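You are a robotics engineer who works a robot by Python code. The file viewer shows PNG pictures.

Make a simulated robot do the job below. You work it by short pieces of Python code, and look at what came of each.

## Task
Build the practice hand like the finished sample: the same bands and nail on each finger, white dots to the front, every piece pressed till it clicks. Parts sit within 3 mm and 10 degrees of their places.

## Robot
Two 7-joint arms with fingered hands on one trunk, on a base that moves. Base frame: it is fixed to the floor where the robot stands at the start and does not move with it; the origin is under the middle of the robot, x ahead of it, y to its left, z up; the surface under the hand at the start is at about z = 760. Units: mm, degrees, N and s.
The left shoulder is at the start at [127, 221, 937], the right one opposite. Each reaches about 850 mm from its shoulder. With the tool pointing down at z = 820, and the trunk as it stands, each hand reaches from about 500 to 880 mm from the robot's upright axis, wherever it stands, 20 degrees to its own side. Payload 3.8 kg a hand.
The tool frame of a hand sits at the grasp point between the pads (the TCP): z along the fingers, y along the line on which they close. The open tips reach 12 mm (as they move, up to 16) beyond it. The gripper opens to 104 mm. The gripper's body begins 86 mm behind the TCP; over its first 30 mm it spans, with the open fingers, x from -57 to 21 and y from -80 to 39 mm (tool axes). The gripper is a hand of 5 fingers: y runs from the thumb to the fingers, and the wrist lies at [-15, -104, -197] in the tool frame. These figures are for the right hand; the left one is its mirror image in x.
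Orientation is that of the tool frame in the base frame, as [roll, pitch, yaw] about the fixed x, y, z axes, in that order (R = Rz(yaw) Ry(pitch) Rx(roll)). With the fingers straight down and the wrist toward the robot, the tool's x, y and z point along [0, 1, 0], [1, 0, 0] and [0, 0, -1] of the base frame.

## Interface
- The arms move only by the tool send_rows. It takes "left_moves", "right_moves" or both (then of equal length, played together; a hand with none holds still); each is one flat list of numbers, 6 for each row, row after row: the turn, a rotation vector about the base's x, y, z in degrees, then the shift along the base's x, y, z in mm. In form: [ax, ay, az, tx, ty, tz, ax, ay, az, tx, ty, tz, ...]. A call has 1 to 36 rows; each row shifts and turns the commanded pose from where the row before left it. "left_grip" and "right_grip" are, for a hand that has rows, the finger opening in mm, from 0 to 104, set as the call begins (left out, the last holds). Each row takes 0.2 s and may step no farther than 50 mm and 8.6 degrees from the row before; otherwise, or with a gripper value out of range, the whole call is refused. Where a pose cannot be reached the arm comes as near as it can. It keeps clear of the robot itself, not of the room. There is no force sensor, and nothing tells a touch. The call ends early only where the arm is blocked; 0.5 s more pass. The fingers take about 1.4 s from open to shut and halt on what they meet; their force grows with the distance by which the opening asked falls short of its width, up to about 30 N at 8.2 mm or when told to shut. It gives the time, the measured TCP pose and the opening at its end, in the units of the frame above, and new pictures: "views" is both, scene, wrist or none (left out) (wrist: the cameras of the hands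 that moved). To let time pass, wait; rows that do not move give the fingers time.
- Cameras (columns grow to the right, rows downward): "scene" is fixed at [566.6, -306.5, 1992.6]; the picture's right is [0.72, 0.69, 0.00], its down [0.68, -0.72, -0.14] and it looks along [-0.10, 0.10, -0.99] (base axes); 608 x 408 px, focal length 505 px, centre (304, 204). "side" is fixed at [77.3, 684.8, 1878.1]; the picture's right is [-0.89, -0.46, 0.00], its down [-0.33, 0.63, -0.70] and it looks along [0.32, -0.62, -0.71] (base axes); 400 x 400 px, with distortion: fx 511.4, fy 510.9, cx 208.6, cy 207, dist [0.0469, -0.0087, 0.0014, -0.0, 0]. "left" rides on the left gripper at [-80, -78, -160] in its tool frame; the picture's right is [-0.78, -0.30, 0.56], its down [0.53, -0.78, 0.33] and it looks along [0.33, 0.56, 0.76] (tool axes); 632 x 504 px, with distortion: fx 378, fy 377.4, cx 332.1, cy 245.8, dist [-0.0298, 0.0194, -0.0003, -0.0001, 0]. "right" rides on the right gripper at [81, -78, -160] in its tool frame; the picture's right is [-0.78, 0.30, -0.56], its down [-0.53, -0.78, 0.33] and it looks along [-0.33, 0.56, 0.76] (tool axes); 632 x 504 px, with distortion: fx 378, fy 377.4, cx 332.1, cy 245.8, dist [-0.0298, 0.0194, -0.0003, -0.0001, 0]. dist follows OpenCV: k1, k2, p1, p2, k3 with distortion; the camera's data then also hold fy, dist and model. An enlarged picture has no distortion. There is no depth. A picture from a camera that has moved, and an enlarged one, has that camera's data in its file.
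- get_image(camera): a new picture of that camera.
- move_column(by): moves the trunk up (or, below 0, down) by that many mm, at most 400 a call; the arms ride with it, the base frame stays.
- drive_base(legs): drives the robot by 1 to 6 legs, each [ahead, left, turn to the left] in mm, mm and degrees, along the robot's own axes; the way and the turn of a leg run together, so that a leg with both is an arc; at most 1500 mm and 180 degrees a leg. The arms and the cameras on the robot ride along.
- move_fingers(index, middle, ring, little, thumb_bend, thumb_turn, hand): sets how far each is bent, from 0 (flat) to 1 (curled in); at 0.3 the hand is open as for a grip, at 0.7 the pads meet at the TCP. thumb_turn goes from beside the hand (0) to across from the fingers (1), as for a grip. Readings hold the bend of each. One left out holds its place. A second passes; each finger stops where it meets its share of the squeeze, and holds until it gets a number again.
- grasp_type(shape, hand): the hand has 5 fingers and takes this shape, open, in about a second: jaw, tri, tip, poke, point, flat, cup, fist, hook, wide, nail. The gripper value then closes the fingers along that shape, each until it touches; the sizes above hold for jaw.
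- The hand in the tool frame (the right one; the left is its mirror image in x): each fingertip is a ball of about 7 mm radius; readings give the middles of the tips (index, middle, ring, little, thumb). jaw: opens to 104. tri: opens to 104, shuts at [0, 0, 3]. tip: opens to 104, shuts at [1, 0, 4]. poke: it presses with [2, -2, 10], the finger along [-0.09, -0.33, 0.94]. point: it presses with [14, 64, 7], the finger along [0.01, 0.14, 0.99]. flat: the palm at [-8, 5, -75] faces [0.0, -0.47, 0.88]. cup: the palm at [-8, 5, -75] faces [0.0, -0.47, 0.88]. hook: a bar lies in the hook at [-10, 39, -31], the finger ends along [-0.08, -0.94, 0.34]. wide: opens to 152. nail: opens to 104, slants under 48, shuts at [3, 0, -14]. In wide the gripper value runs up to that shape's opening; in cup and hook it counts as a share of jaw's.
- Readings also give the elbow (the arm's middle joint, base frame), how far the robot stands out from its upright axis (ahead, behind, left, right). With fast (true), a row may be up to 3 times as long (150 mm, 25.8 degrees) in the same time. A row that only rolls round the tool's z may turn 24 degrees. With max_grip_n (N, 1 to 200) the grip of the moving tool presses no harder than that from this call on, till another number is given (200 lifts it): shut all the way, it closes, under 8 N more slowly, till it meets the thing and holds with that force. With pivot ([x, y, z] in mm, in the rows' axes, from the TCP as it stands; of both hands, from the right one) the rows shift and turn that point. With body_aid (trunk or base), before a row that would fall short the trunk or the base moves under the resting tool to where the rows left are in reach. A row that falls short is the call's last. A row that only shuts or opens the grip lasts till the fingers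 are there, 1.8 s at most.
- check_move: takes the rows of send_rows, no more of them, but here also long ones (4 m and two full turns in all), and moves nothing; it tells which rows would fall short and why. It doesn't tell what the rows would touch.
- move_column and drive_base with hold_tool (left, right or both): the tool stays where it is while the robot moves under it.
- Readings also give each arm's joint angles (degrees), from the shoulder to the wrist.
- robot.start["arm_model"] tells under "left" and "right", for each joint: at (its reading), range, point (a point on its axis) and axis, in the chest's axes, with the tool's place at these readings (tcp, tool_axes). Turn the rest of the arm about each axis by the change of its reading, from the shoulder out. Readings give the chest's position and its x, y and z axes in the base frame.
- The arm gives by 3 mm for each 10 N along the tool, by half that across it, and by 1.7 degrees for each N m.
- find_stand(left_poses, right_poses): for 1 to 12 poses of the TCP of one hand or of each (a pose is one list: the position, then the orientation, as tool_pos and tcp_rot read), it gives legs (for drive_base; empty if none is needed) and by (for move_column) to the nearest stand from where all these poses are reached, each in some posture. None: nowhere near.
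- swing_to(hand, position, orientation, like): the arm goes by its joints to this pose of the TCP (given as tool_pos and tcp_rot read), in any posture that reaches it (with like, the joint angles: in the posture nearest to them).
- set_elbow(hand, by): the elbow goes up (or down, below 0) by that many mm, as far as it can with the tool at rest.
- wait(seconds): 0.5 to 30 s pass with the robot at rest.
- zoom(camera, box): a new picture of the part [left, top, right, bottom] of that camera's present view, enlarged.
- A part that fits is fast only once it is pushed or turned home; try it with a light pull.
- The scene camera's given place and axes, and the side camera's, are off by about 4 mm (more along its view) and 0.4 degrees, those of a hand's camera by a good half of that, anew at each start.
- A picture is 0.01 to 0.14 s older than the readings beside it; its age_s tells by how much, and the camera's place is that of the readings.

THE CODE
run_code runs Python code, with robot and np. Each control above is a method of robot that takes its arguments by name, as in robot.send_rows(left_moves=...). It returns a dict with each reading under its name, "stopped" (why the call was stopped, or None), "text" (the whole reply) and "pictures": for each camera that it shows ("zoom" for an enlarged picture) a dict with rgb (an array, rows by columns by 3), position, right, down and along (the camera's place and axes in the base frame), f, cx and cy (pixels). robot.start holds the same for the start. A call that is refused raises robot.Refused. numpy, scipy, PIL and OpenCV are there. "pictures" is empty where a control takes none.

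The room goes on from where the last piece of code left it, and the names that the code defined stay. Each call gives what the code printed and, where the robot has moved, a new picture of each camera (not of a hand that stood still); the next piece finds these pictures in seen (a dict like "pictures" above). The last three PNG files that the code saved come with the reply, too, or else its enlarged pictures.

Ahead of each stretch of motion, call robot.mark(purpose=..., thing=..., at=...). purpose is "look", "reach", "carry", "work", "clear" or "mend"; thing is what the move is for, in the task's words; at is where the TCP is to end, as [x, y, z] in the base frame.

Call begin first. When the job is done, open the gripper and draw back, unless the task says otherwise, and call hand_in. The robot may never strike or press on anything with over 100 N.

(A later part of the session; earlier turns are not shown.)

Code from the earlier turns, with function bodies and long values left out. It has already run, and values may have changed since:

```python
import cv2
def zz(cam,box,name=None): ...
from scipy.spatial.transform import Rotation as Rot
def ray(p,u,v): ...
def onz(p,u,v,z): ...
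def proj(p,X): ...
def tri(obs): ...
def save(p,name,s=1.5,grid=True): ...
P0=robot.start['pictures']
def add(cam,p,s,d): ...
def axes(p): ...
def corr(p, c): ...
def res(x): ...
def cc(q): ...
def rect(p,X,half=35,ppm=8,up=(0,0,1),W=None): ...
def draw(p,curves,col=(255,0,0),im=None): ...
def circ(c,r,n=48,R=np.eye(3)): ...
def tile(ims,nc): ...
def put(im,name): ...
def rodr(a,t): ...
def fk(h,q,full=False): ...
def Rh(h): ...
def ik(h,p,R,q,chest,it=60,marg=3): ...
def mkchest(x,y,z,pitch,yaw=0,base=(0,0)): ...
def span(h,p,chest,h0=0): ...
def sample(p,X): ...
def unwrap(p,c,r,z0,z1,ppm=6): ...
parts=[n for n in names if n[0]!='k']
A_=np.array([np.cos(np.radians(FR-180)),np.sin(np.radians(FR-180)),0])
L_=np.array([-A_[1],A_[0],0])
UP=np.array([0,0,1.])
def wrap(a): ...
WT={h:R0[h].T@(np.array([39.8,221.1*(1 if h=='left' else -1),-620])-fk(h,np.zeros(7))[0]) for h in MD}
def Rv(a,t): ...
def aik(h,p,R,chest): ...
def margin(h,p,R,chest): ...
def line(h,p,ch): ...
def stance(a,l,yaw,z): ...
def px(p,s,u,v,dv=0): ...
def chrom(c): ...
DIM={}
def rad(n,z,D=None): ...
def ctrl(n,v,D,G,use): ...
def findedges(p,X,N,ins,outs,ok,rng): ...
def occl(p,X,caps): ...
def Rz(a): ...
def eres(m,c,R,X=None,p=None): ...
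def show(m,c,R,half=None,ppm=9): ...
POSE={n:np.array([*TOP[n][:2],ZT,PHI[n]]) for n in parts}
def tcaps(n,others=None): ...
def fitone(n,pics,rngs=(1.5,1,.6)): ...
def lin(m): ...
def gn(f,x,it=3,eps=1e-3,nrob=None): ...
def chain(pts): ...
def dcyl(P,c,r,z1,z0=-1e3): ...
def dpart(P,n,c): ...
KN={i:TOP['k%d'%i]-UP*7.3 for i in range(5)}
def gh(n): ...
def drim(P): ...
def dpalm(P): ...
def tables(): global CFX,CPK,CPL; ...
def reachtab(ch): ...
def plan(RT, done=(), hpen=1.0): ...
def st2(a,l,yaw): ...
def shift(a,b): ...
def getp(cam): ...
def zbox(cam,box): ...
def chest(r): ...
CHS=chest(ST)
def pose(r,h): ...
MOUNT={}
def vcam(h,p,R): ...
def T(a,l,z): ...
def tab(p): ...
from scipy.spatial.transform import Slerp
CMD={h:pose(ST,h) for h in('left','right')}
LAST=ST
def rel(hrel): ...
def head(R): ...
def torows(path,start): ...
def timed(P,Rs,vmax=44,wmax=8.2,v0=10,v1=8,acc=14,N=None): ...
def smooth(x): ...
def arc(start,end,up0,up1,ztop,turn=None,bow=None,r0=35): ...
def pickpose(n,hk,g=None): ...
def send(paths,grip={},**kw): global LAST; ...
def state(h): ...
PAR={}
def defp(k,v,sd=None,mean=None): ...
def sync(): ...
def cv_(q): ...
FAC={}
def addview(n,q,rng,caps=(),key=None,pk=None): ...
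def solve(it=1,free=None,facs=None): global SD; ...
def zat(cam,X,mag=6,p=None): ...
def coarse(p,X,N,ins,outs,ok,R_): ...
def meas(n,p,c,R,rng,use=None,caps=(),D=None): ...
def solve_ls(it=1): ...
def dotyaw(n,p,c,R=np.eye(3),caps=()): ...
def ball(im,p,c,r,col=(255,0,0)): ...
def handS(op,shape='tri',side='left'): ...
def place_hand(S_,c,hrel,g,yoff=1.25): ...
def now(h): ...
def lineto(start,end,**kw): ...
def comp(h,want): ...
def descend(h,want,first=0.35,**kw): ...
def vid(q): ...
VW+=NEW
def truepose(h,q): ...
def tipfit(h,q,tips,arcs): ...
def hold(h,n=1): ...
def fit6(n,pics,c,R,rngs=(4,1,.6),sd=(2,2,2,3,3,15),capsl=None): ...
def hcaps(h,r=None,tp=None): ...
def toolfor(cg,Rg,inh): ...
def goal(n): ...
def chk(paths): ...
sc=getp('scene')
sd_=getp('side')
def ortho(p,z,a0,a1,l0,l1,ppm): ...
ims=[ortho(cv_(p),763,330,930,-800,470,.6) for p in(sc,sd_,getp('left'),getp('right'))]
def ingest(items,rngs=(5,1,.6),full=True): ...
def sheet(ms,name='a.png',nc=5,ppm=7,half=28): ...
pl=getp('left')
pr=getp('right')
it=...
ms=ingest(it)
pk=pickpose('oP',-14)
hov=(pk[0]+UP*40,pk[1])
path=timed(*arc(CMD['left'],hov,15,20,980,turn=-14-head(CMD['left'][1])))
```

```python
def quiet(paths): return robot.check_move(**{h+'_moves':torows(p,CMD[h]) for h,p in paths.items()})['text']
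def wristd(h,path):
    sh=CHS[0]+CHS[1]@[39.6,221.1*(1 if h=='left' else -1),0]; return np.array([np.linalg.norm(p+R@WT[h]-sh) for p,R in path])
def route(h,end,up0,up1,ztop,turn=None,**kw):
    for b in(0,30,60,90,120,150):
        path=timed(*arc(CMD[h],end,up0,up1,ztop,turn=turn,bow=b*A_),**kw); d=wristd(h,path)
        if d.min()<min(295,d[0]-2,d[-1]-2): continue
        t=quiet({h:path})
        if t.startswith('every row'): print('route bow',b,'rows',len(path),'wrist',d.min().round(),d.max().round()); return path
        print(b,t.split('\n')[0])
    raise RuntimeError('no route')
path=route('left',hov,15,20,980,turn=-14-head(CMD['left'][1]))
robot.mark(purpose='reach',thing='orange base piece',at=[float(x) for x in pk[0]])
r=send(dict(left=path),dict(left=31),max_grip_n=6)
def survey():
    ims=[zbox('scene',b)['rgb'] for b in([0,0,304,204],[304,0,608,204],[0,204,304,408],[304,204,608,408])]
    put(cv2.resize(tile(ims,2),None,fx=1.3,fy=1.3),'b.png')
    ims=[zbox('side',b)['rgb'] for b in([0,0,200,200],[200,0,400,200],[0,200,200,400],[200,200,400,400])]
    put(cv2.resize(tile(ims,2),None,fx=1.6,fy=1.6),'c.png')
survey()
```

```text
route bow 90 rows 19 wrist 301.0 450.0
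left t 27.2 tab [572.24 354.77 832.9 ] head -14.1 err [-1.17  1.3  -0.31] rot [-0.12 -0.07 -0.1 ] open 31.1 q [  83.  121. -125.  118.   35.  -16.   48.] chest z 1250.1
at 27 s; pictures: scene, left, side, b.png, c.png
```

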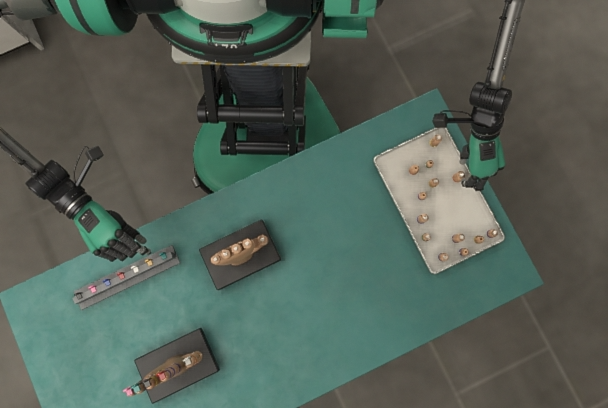

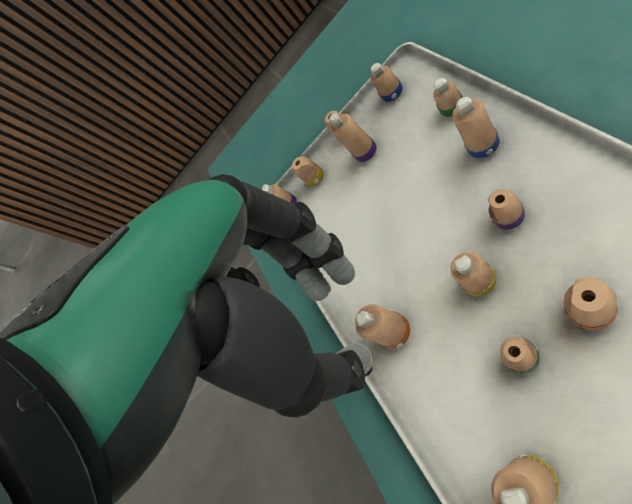

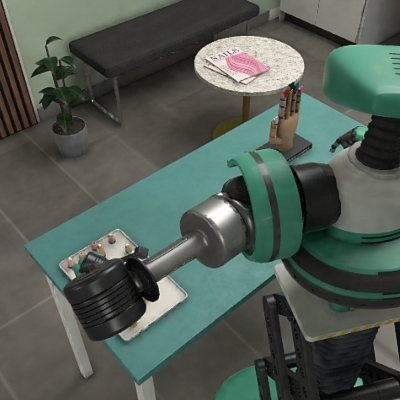

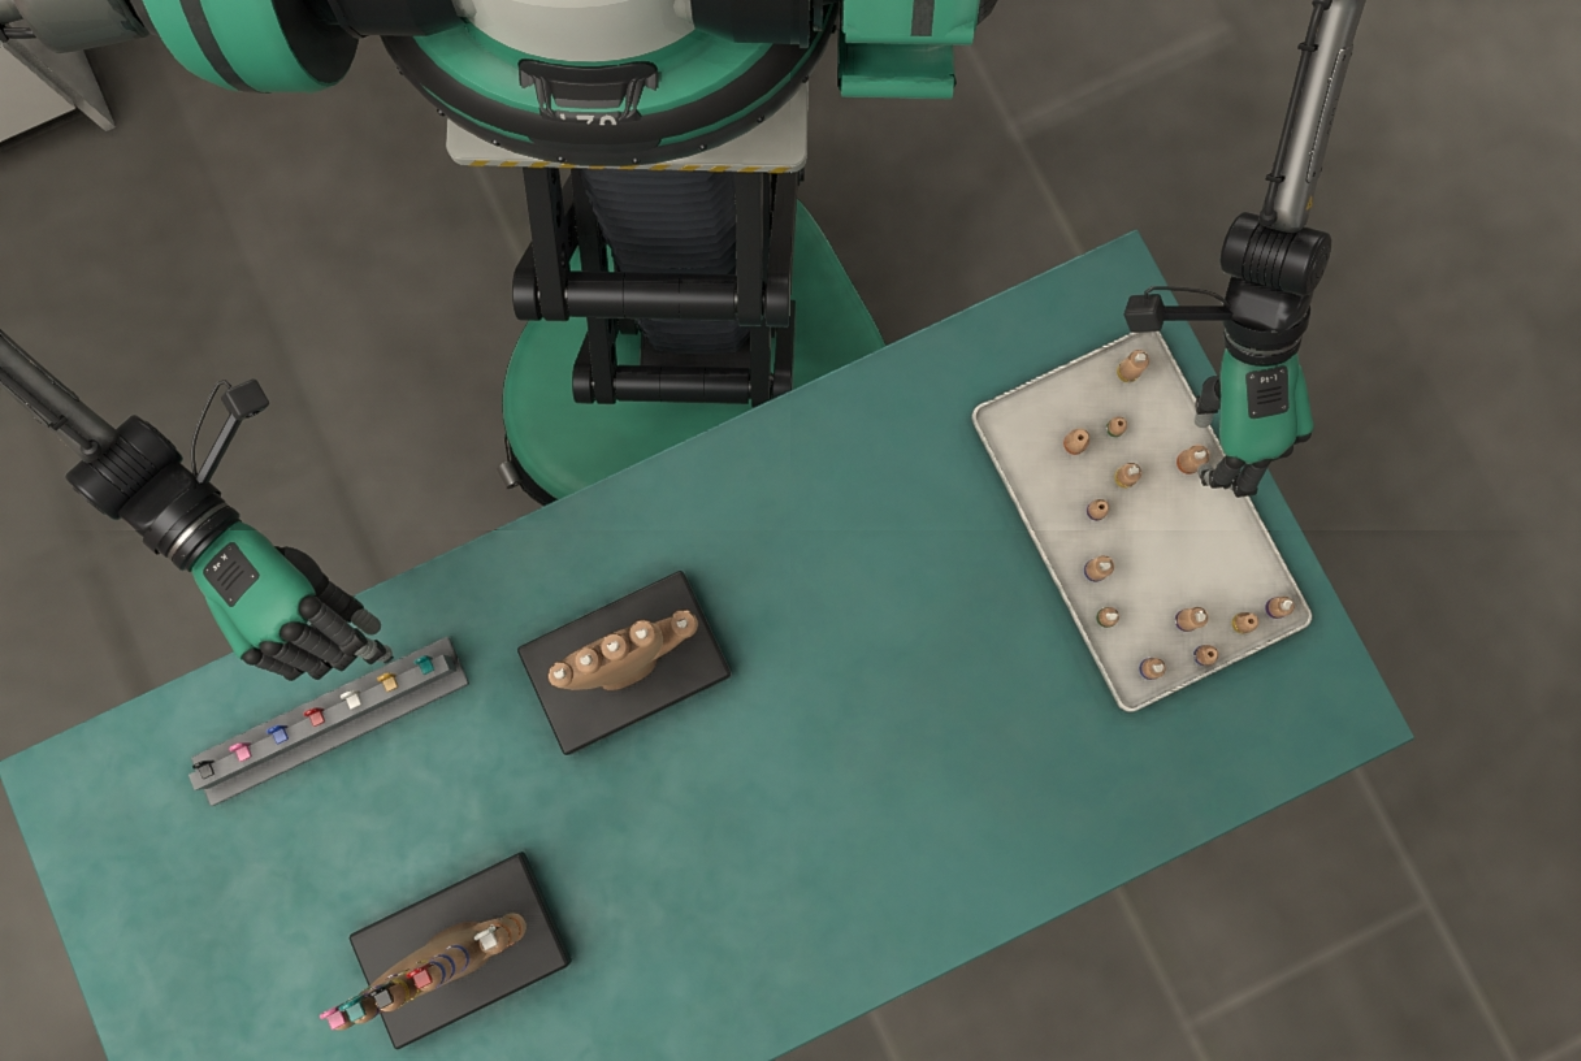

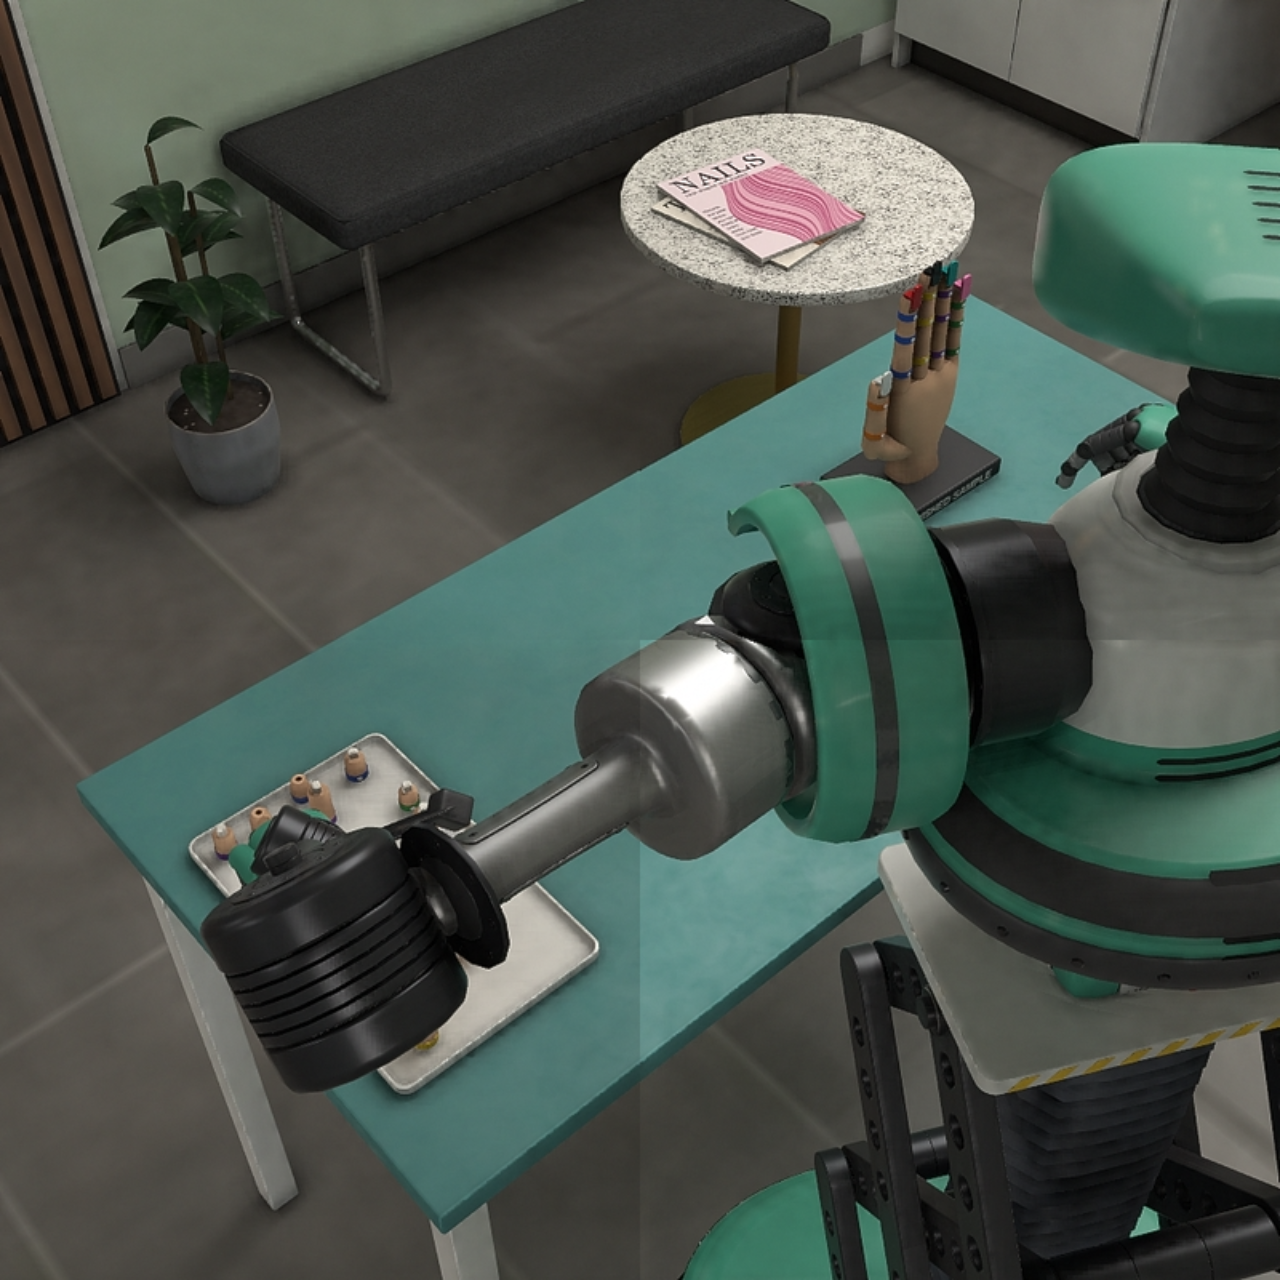

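```python
for z in(10,20,35,50,80,120):
    for rot in([180,0,90],[-155,0,90],[155,0,90],[-143,0,90]):
        t=robot.find_stand(left_poses=[[-600,900,z,*rot]]); print(z,rot,{k:v for k,v in t.items() if k not in('text','pictures','stopped')})
def scan(cam,nx,ny):
    H,W=P0[cam]['rgb'].shape[:2]; return [zbox(cam,[W*i/nx,H*j/ny,W*(i+1)/nx,H*(j+1)/ny]) for j in range(ny) for i in range(nx)]
def mosaic(cam,n): return tile([q['rgb'] for q in scan(cam,n,n)],n)
put(mosaic('left',3),'a.png')
```

```text
10 [180, 0, 90] {'legs': None, 'by': None}
10 [-155, 0, 90] {'legs': None, 'by': None}
10 [155, 0, 90] {'legs': None, 'by': None}
10 [-143, 0, 90] {'legs': None, 'by': None}
20 [180, 0, 90] {'legs': None, 'by': None}
20 [-155, 0, 90] {'legs': None, 'by': None}
20 [155, 0, 90] {'legs': None, 'by': None}
20 [-143, 0, 90] {'legs': None, 'by': None}
35 [180, 0, 90] {'legs': None, 'by': None}
35 [-155, 0, 90] {'legs': None, 'by': None}
35 [155, 0, 90] {'legs': None, 'by': None}
35 [-143, 0, 90] {'legs': None, 'by': None}
50 [180, 0, 90] {'legs': None, 'by': None}
50 [-155, 0, 90] {'legs': None, 'by': None}
50 [155, 0, 90] {'legs': None, 'by': None}
50 [-143, 0, 90] {'legs': None, 'by': None}
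80 [180, 0, 90] {'legs': None, 'by': None}
80 [-155, 0, 90] {'legs': None, 'by': None}
80 [155, 0, 90] {'legs': None, 'by': None}
80 [-143, 0, 90] {'legs': None, 'by': None}
120 [180, 0, 90] {'legs': None, 'by': None}
120 [-155, 0, 90] {'legs': None, 'by': None}
120 [155, 0, 90] {'legs': None, 'by': None}
120 [-143, 0, 90] {'legs': None, 'by': None}
at 27 s; pictures: scene, side, a.png
```

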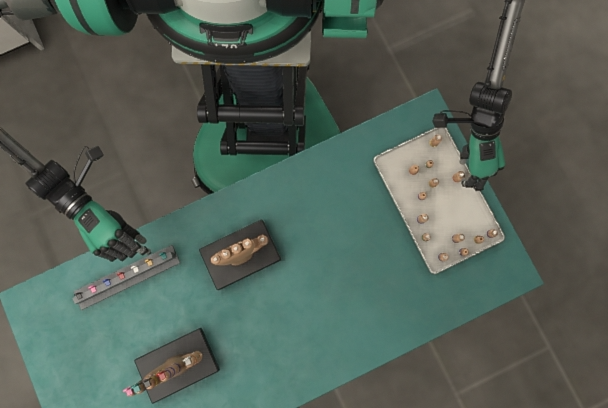

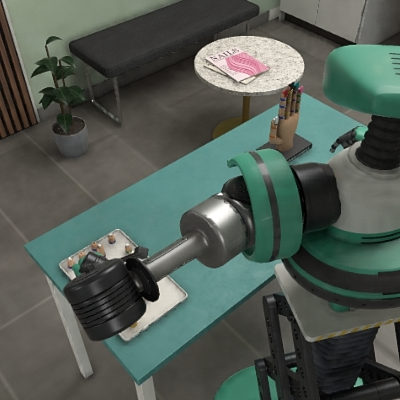

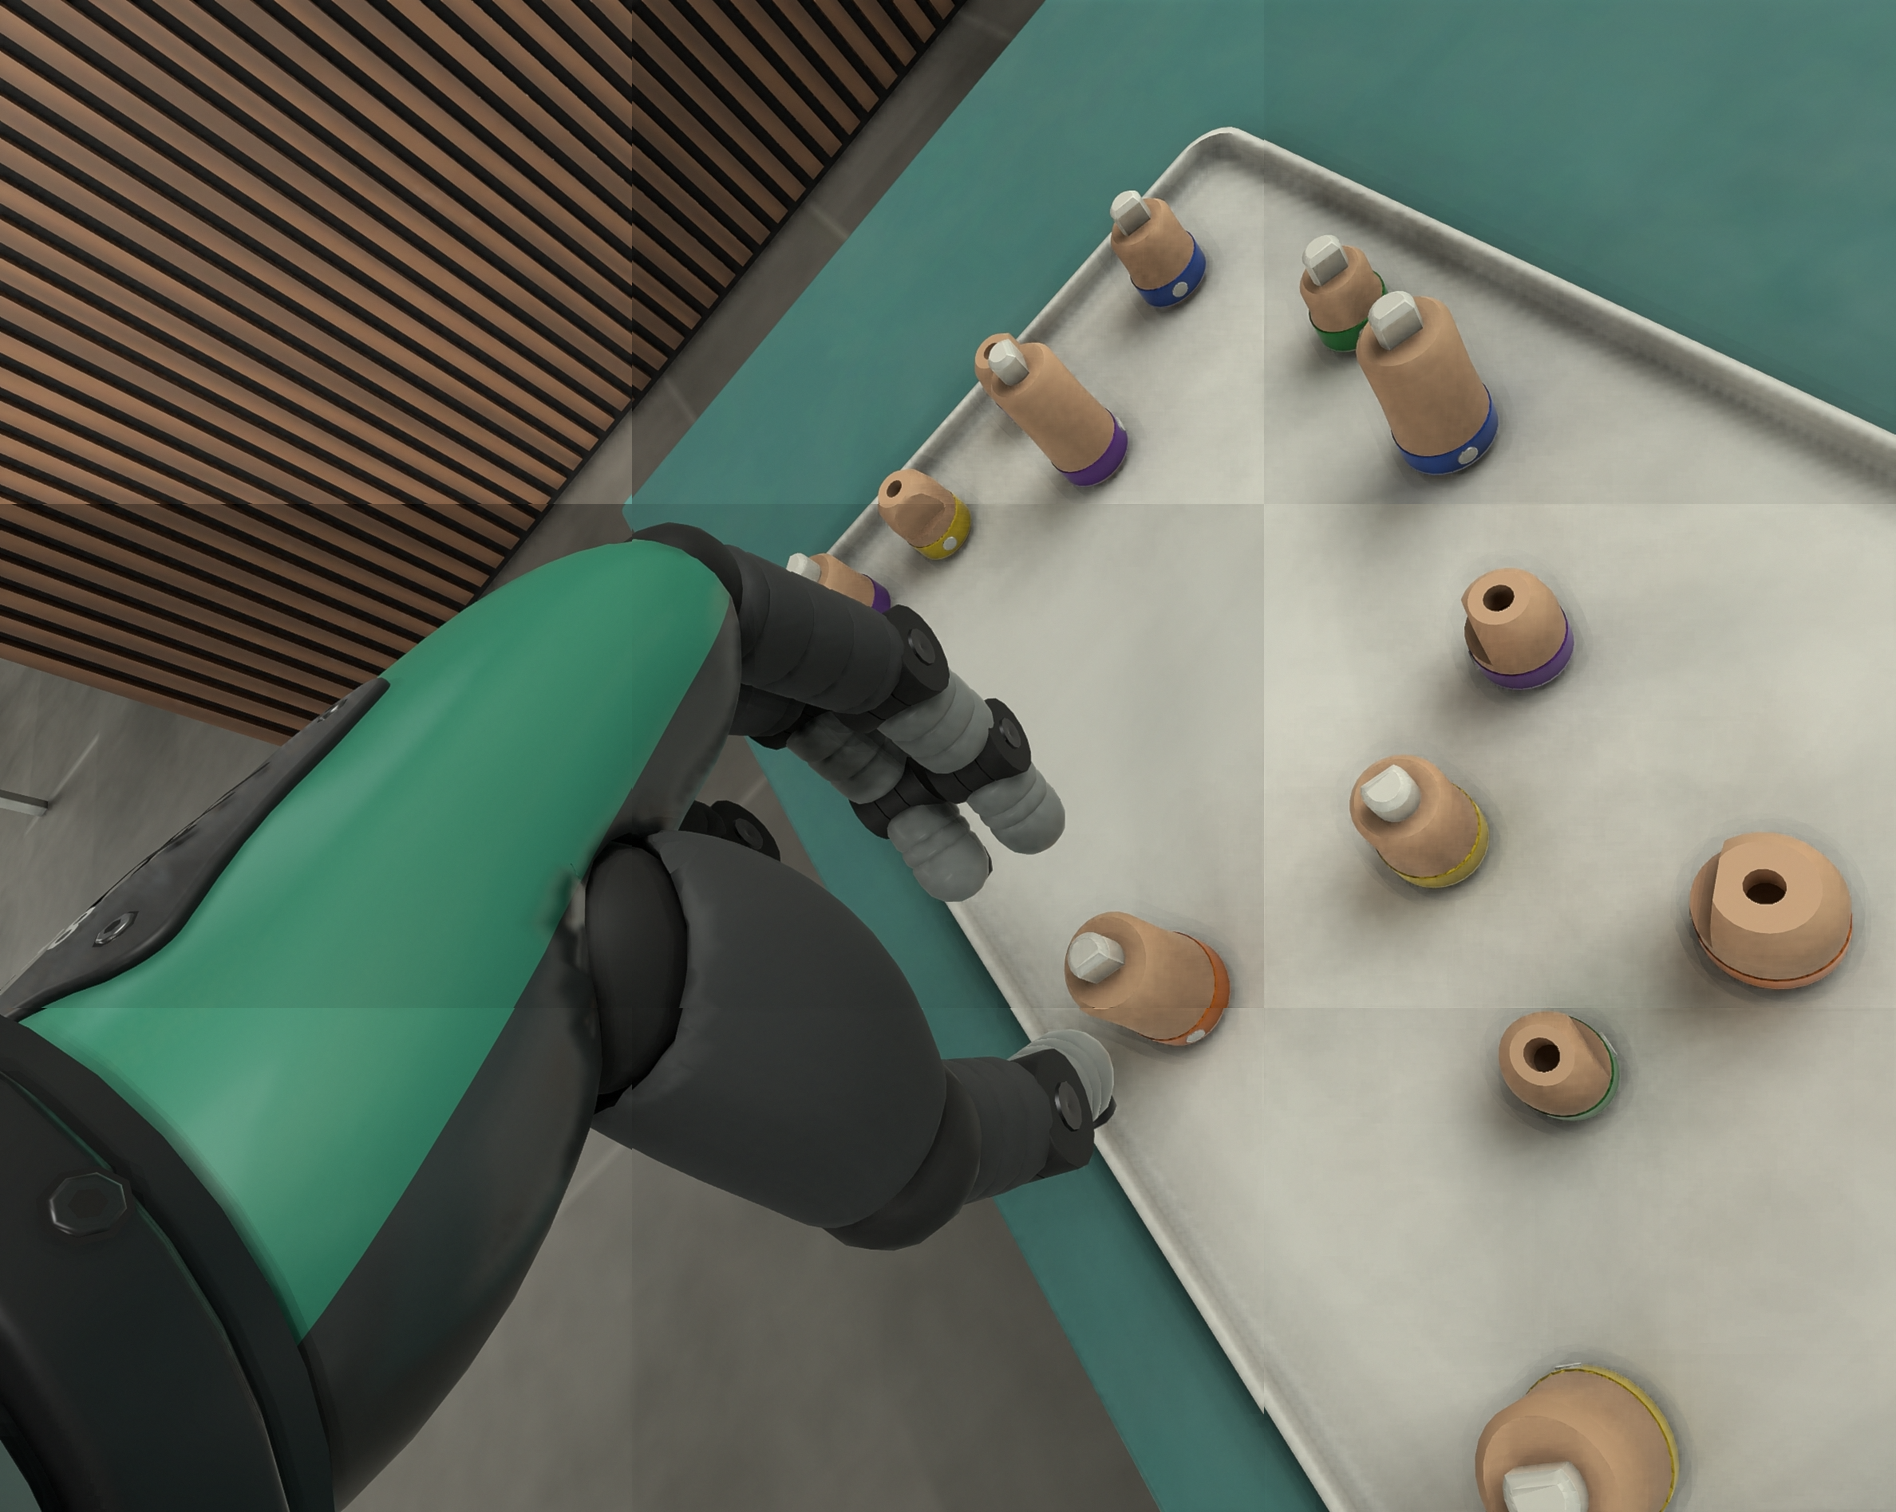

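```python
b=np.array([116.6,-32.6,0]); Rb=Rz(-48.1)
for z in(15,40,70,100,150,250,350):
    out=[]
    for xy in([150,450],[0,400],[400,300],[300,400]):
        for rot in([180,0,42],[-155,0,42],[-155,0,132],[-155,0,-48]):
            t=robot.find_stand(left_poses=[[float(x) for x in b+Rb@[*xy,z]]+rot])
            if t['legs'] is not None: out.append((xy,rot,t['legs'],t['by']))
    print(z,len(out),out[:2])
GONE={'gP'}
def tcaps(n,others=None):
    o=[]
    for k in parts:
        if k!=n and k not in GONE:
            for z in np.arange(6,DIM[k]['L']-4,4): o.append((POSE[k][:3]+UP*z,DIM[k]['r0']+1))
            o.append((POSE[k][:3]+UP*(DIM[k]['L']+(3 if k[1]!='T' else -5)),7))
    return o
def traylook(ns=None,sheet_=True):
    pl=getp('left'); it=[(n,zat('left',POSE[n][:3]+UP*DIM[n]['L']*.55,p=pl,mag=5),tcaps(n)+hcaps('left')) for n in (ns or parts) if n not in GONE]
    ms=ingest(it)
    if sheet_: sheet(ms,nc=7,ppm=6)
    return pl
pl=traylook()
for n in parts: print(n,tab(POSE[n][:3]),POSE[n][3].round(1),SD['T'+n][3].round(1),np.array(list(DIM[n].values())))
print(PAR['left'],SD['left']); print('true-cmd',tab(truepose('left',pl)[0]-CMD['left'][0]))
```

```text
15 0 []
40 0 []
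70 0 []
100 4 [([150, 450], [-155, 0, 132], [[-75.0, 150.0, 0.0], [0.0, 0.0, 15.0]], -300.0), ([0, 400], [-155, 0, 42], [[-75.0, 75.0, 0.0], [0.0, 0.0, 15.0]], -300.0)]
150 15 [([150, 450], [180, 0, 42], [[-150.0, 150.0, 0.0]], -300.0), ([150, 450], [-155, 0, 42], [[-75.0, 75.0, 0.0]], -300.0)]
250 16 [([150, 450], [180, 0, 42], [[-75.0, 75.0, 0.0]], -300.0), ([150, 450], [-155, 0, 42], [], -300.0)]
350 16 [([150, 450], [180, 0, 42], [], -300.0), ([150, 450], [-155, 0, 42], [], -300.0)]
Vleft[548.9 109.2 993.3] [ 0.03 -0.41  1.03 -0.01 -0.05  0.06]
bM [730.83 228.4  765.27] 142.2 0.3 [ 9.55  8.81 23.77]
bP [627.55 225.3  765.26] 143.1 0.3 [10.22  9.41 38.63]
bT [741.57 278.74 765.26] 235.8 0.8 [ 8.96  9.29 23.18]
gM [671.33 213.95 765.26] 143.6 0.5 [ 8.77  8.05 19.59]
gP [609.81 342.64 765.26] 67.7 0.5 [ 9.41  8.6  31.69]
gT [514.91 305.96 765.28] 252.4 1.5 [ 8.27  8.55 22.12]
oP [574.49 353.15 765.29] 149.8 0.4 [11.02 10.23 34.68]
oT [511.35 264.74 765.27] 15.1 0.4 [10.47 10.8  27.58]
pM [731.95 360.43 765.26] 18.5 0.6 [ 9.31  8.62 25.84]
pP [705.8  279.6  765.27] 230.2 0.6 [ 9.98  9.21 40.78]
pT [577.85 252.61 765.25] 45.5 0.4 [ 8.86  9.1  24.15]
yM [561.23 292.56 765.27] 330.3 0.8 [ 9.82  9.03 27.69]
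yP [471.08 343.31 765.27] 316.1 0.5 [10.47  9.64 43.61]
yT [730.85 325.38 765.27] 154.0 0.3 [ 9.17  9.53 25.19]
[ 0.91  0.24 -0.09  0.05 -0.21  0.04] [0.71 0.61 0.93 0.05 0.05 0.06]
true-cmd [-2.19  1.48  0.34]
at 27 s; pictures: scene, side, a.png
```

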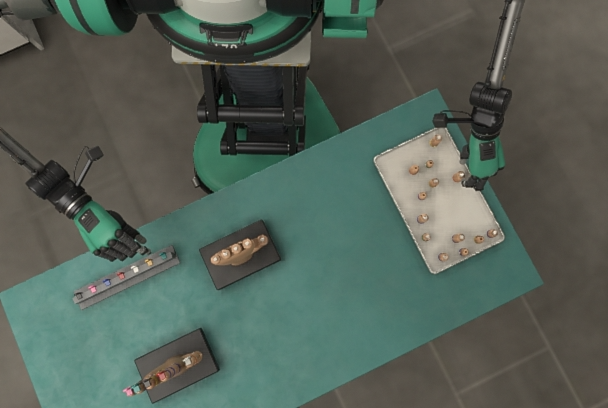

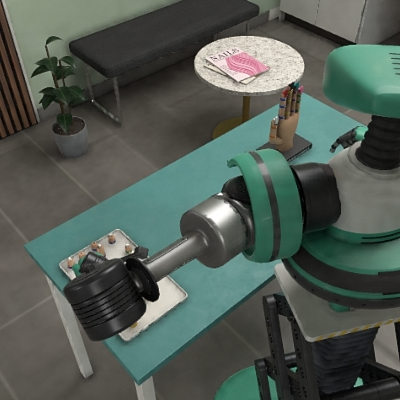

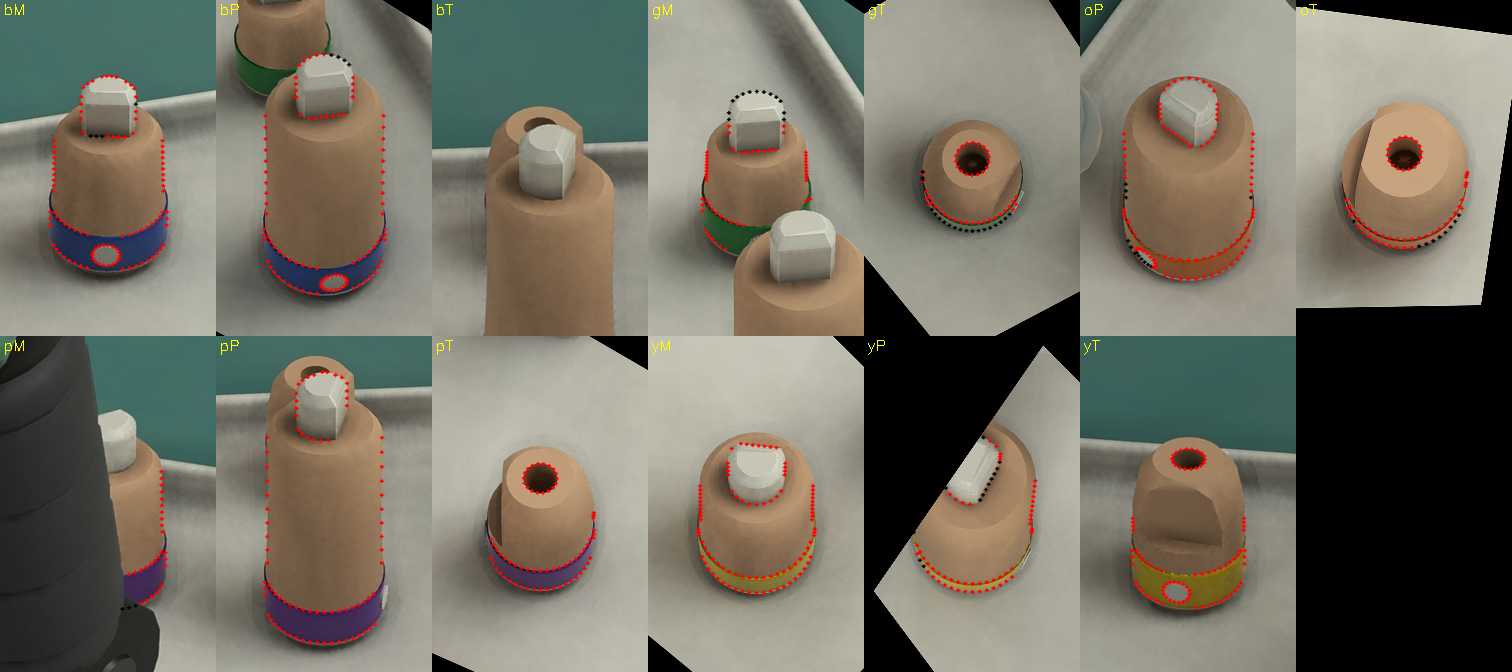

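```python
def comp2(h,want,tp):
    return want[0]+CMD[h][0]-tp[0], want[1]@tp[1].T@CMD[h][1]
def descend(h,want,tp,first=0.35,**kw):
    e=comp2(h,want,tp); s=CMD[h]; t=np.linspace(0,1,80); u=smooth(t/first)
    P=np.c_[s[0][:2]+u[:,None]*(e[0]-s[0])[:2],s[0][2]+t*(e[0]-s[0])[2]]
    return timed(P,Slerp([0,1],Rot.from_matrix([s[1],e[1]]))(u).as_matrix(),**kw)
def shiftpath(h,d,n): return [(CMD[h][0]+np.array(d)*(i+1)/n,CMD[h][1]) for i in range(n)]
_,p_,R_=place_hand(np.zeros((1,4)),POSE['oP'],-14,19,yoff=0.6); want=(p_,R_)
r=send(dict(left=descend('left',want,truepose('left',pl),v0=8,v1=5,acc=6)))
GONE.add('oP')
def toolcam(h,q):
    """the picture's camera expressed in the tool frame"""
    c={k:v for k,v in q.items()}; c['position']=MOUNT[h][0].copy(); c['right'],c['down'],c['along']=MOUNT[h][1].T; return corr(c,PAR[h])
TI=(np.zeros(3),np.eye(3))
def inhand(n,inh,sd=(2,2,2,3,3,15),rngs=(4,1,.6),h='left'):
    p,R=now(h); q=zat(h,p+R@(inh[0]+inh[1]@UP*DIM[n]['L']*.55),mag=5); c,R,x,s,ms=fit6(n,[toolcam(h,q)],inh[0],inh[1],rngs,sd,hcaps(h,tp=TI))
    m=ms[0]; v=rect(m['p'],c+R@UP*(DIM[n]['L']/2+3),30,11,up=(0,0,-1),W=22); im=v['rgb'].copy()
    for X,ok,W in zip(m['X']@R.T+c,m['ok'],m['W']):
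        if ok: cv2.circle(im,tuple(np.round(proj(v,X)*16).astype(int)),20,(255,0,0) if W>0 else (0,0,0),-1,cv2.LINE_AA,4)
    print(n,'in hand: base',c,'axis',R@UP,'change',x,'sd',s,'tips',np.array(LAST[h+'_fingertips'])[[0,1,4]].tolist()); return (c,R),im
inh0=(want[1].T@(POSE['oP'][:3]-want[0]),want[1].T@Rz(POSE['oP'][3]))
inh1,im1=inhand('oP',inh0,sd=(2,2,.3,.1,.1,1)); put(im1,'a.png')
```

```text
left t 28.7 tab [574.23 352.32 786.5 ] head -14.0 err [-1.84  0.61 -0.75] rot [-0.28 -0.18 -0.22] open 31.1 q [  98.  118. -142.  111.   26.  -15.   53.] chest z 1250.0
oP in hand: base [ 0.53  1.   22.1 ] axis [-0.  0. -1.] change [-0.43 -0.4   0.2  -0.03 -0.05  0.2 ] sd [0.11 0.09 0.24 0.08 0.08 0.33] tips [[-8.7, 23.2, 3.1], [8.9, 23.3, 3.6], [0.3, -23.9, 3.4]]
at 29 s; pictures: scene, left, side, a.png
```

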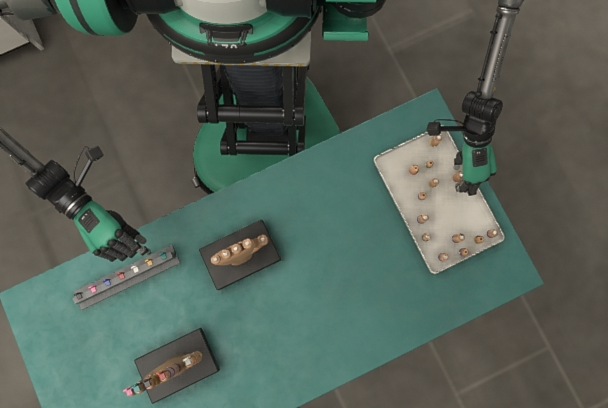

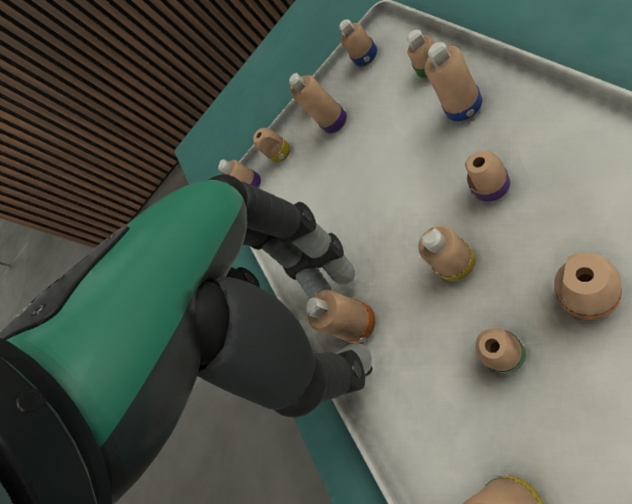

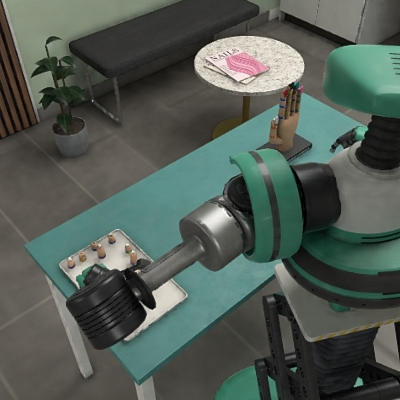

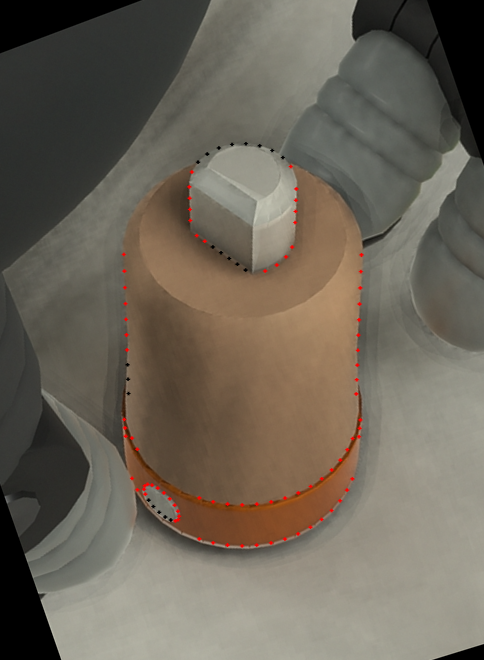

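```python
r=send(dict(left=hold('left')),dict(left=0),max_grip_n=5); print(r['left_bend'])
inh2,im2=inhand('oP',inh1,sd=(2,2,.3,3,3,5))
robot.mark(purpose='carry',thing='orange base piece',at=[float(x) for x in goal('oP')+UP*22])
r=send(dict(left=shiftpath('left',UP*6,2))); print(r['left_bend'])
inh3,im3=inhand('oP',inh2,sd=(1,1,2,3,3,5))
LAST=robot.wait(seconds=1.5); state('left'); print(LAST['left_bend'])
inh4,im4=inhand('oP',inh3,sd=(1,1,2,3,3,5))
put(tile([im2,im3,im4],3),'a.png')
```

```text
left t 30.2 tab [574.53 352.11 787.3 ] head -14.0 err [-1.54  0.4   0.05] rot [-0.28 -0.18 -0.22] open 12.2 q [  97.  118. -141.  111.   26.  -15.   53.] chest z 1250.0
[0.66, 0.65, 0.99, 1.0, 0.63, 1.0]
oP in hand: base [ 1.   -0.57 22.1 ] axis [-0.01 -0.   -1.  ] change [ 1.52 -0.6   0.01 -0.81  0.17  0.01] sd [0.14 0.1  0.28 0.19 0.23 0.6 ] tips [[-9.2, 11.3, 5.9], [8.0, 13.7, 4.4], [-0.3, -17.7, 2.7]]
left t 31.1 tab [574.6  352.78 793.1 ] head -14.0 err [-1.48  1.07 -0.15] rot [-0.28 -0.18 -0.22] open 12.1 q [  95.  118. -139.  112.   27.  -15.   52.] chest z 1250.0
[0.66, 0.65, 1.0, 1.0, 0.63, 1.0]
oP in hand: base [ 1.25 -0.57 21.9 ] axis [-0.03 -0.01 -1.  ] change [-0.01 -0.24  0.19 -1.06  0.4   1.02] sd [0.31 0.23 0.74 0.26 0.29 0.62] tips [[-9.2, 11.3, 5.9], [8.0, 13.7, 4.4], [-0.3, -17.7, 2.7]]
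left t 32.6 tab [574.54 352.65 793.2 ] head -14.0 err [-1.53  0.94 -0.05] rot [-0.28 -0.18 -0.22] open 12.1 q [  95.  118. -139.  112.   27.  -15.   52.] chest z 1250.0
[0.65, 0.65, 1.0, 1.0, 0.63, 1.0]
oP in hand: base [ 0.83 -0.75 22.05] axis [-0.02 -0.   -1.  ] change [ 0.22  0.4  -0.13  0.66 -0.35  2.54] sd [0.25 0.17 0.6  0.24 0.27 0.59] tips [[-9.2, 11.3, 5.9], [8.9, 12.9, 3.7], [-1.1, -18.4, 3.4]]
at 33 s; pictures: scene, left, side, a.png
```

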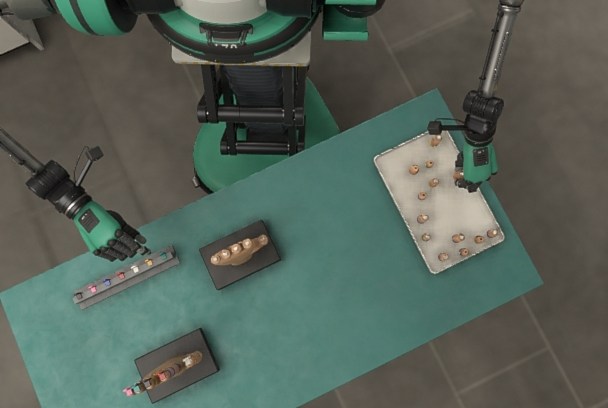

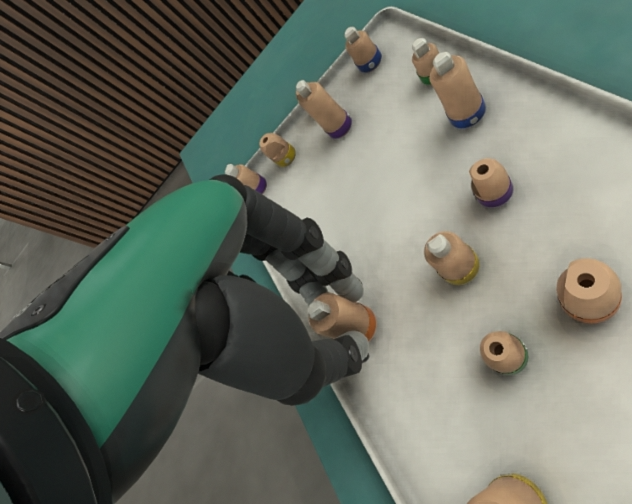

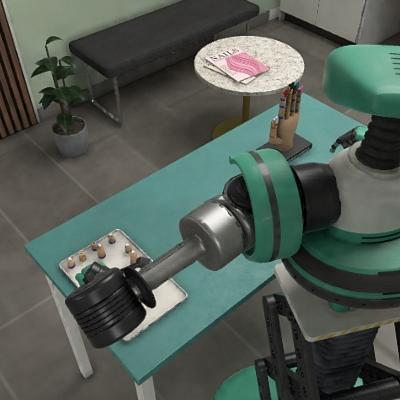

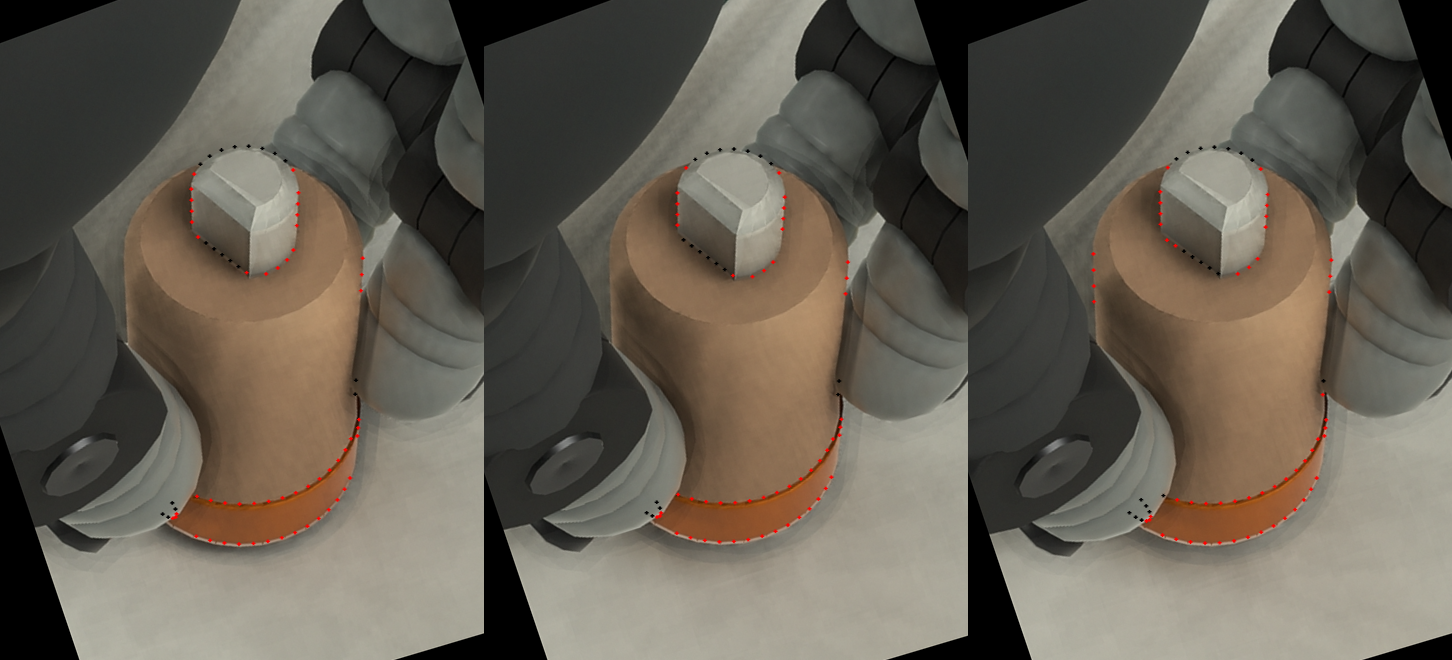

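```python
robot.mark(purpose='mend',thing='orange base piece (steadier grip)',at=[float(x) for x in want[0]])
r=send(dict(left=shiftpath('left',-UP*5.7,2)))
r=send(dict(left=hold('left')),dict(left=13),max_grip_n=10); print(r['left_bend'])
inh5,im5=inhand('oP',inh4,sd=(2,2,.5,3,3,5))
LAST=robot.wait(seconds=1.0); state('left'); print(LAST['left_bend'])
inh6,im6=inhand('oP',inh5,sd=(2,2,.5,3,3,5))
put(tile([im5,im6],2),'a.png')
```

```text
left t 33.3 tab [574.47 351.13 788.3 ] head -14.0 err [-1.6  -0.58  0.75] rot [-0.28 -0.18 -0.22] open 10.1 q [  97.  118. -141.  111.   26.  -15.   53.] chest z 1250.0
left t 33.8 tab [574.38 351.09 788.4 ] head -14.0 err [-1.69 -0.62  0.85] rot [-0.28 -0.18 -0.22] open 11.2 q [  97.  118. -141.  111.   26.  -15.   53.] chest z 1250.0
[0.64, 0.64, 1.0, 1.0, 0.64, 1.0]
oP in hand: base [ 0.73 -1.53 22.17] axis [-0.01  0.01 -1.  ] change [ 0.78 -0.01 -0.12  0.48 -0.72 -5.74] sd [0.17 0.12 0.38 0.2  0.26 0.55] tips [[-10.3, 12.4, 5.0], [8.5, 14.3, 5.2], [0.7, -19.3, 2.4]]
left t 34.8 tab [574.38 351.09 788.4 ] head -14.0 err [-1.69 -0.62  0.85] rot [-0.28 -0.18 -0.22] open 12.7 q [  97.  118. -141.  111.   26.  -15.   53.] chest z 1250.0
[0.64, 0.63, 1.0, 1.0, 0.63, 1.0]
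oP in hand: base [ 0.5  -1.14 22.22] axis [-0.01  0.01 -1.  ] change [-0.38  0.24 -0.04  0.3   0.21  1.85] sd [0.18 0.14 0.4  0.2  0.23 0.55] tips [[-10.3, 12.4, 5.0], [7.9, 14.3, 5.4], [0.2, -18.4, 3.1]]
at 35 s; pictures: scene, left, side, a.png
```

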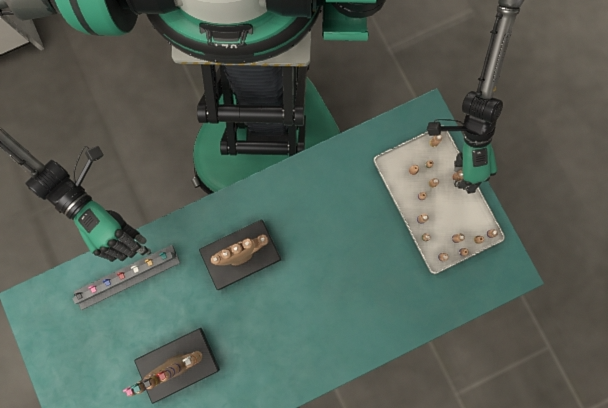

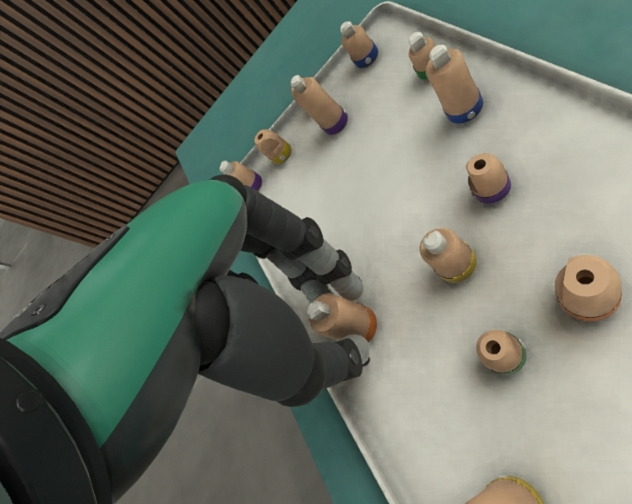

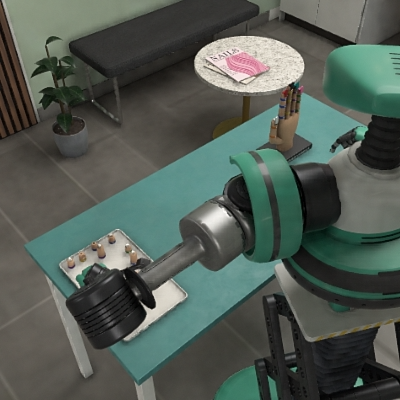

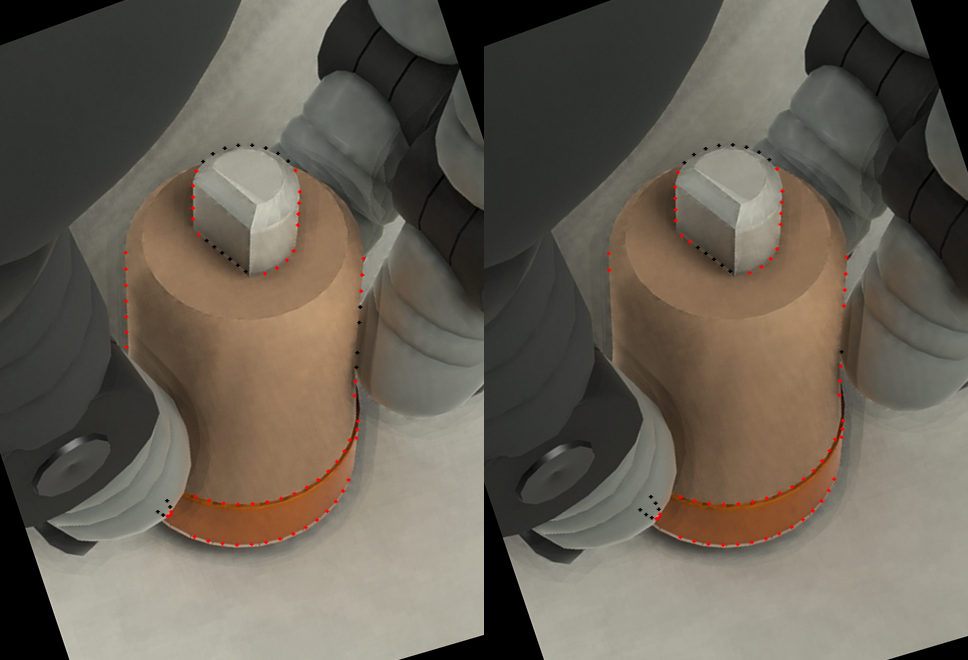

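```python
r=send(dict(left=hold('left')),dict(left=9.5),max_grip_n=6); print(r['left_bend'])
inh7,im7=inhand('oP',inh6,sd=(2,2,.5,3,3,5)); qa=zbox('left',[295,275,400,359])
robot.mark(purpose='carry',thing='orange base piece',at=[float(x) for x in goal('oP')+UP*22])
r=send(dict(left=shiftpath('left',UP*5,2))); print(r['left_bend'])
inh8,im8=inhand('oP',inh7,sd=(1,1,2,3,3,5)); qb=zbox('left',[295,275,400,359])
LAST=robot.wait(seconds=2.5); state('left'); print(LAST['left_bend'])
inh9,im9=inhand('oP',inh8,sd=(1,1,2,3,3,5)); qc=zbox('left',[295,275,400,359])
put(tile([im7,im8,im9],3),'a.png')
def dif(a,b): return np.clip(128+3*(a['rgb'].astype(int)-b['rgb']),0,255).astype(np.uint8)
put(tile([qa['rgb'],qc['rgb'],dif(qb,qa),dif(qc,qb)],2),'b.png')
```

```text
left t 35.6 tab [574.34 351.19 788.  ] head -14.0 err [-1.73 -0.52  0.45] rot [-0.28 -0.18 -0.22] open 11.7 q [  97.  118. -141.  111.   26.  -15.   53.] chest z 1250.0
[0.66, 0.65, 0.98, 0.99, 0.63, 1.0]
oP in hand: base [ 1.69 -1.15 22.26] axis [-0.02  0.   -1.  ] change [-0.08 -1.18 -0.05 -0.52  0.23  1.75] sd [0.2  0.15 0.44 0.21 0.23 0.58] tips [[-10.1, 9.4, 5.5], [8.8, 14.2, 3.5], [1.2, -17.8, 3.4]]
left t 36.5 tab [574.43 352.08 792.4 ] head -14.0 err [-1.64  0.37 -0.15] rot [-0.28 -0.18 -0.22] open 12.5 q [  96.  118. -140.  112.   26.  -15.   53.] chest z 1250.0
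[0.67, 0.65, 1.0, 1.0, 0.63, 1.0]
oP in hand: base [ 1.89 -0.98 22.11] axis [-0.03 -0.   -1.  ] change [-0.18 -0.18  0.15 -0.55  0.26  3.38] sd [0.32 0.22 0.74 0.27 0.3  0.62] tips [[-8.3, 10.1, 3.6], [8.7, 13.3, 3.5], [0.5, -18.3, 3.0]]
left t 39.0 tab [574.37 351.95 792.6 ] head -14.0 err [-1.7   0.24  0.05] rot [-0.28 -0.18 -0.22] open 12.4 q [  96.  118. -139.  112.   27.  -15.   53.] chest z 1250.0
[0.67, 0.65, 1.0, 1.0, 0.63, 1.0]
oP in hand: base [ 1.55 -0.94 22.03] axis [-0.01  0.01 -1.  ] change [ 0.01  0.34  0.09  0.64 -0.96 -2.35] sd [0.36 0.22 0.81 0.24 0.29 0.62] tips [[-8.3, 10.1, 3.6], [10.1, 13.8, 4.7], [0.2, -16.9, 3.6]]
at 39 s; pictures: scene, left, side, a.png, b.png
```

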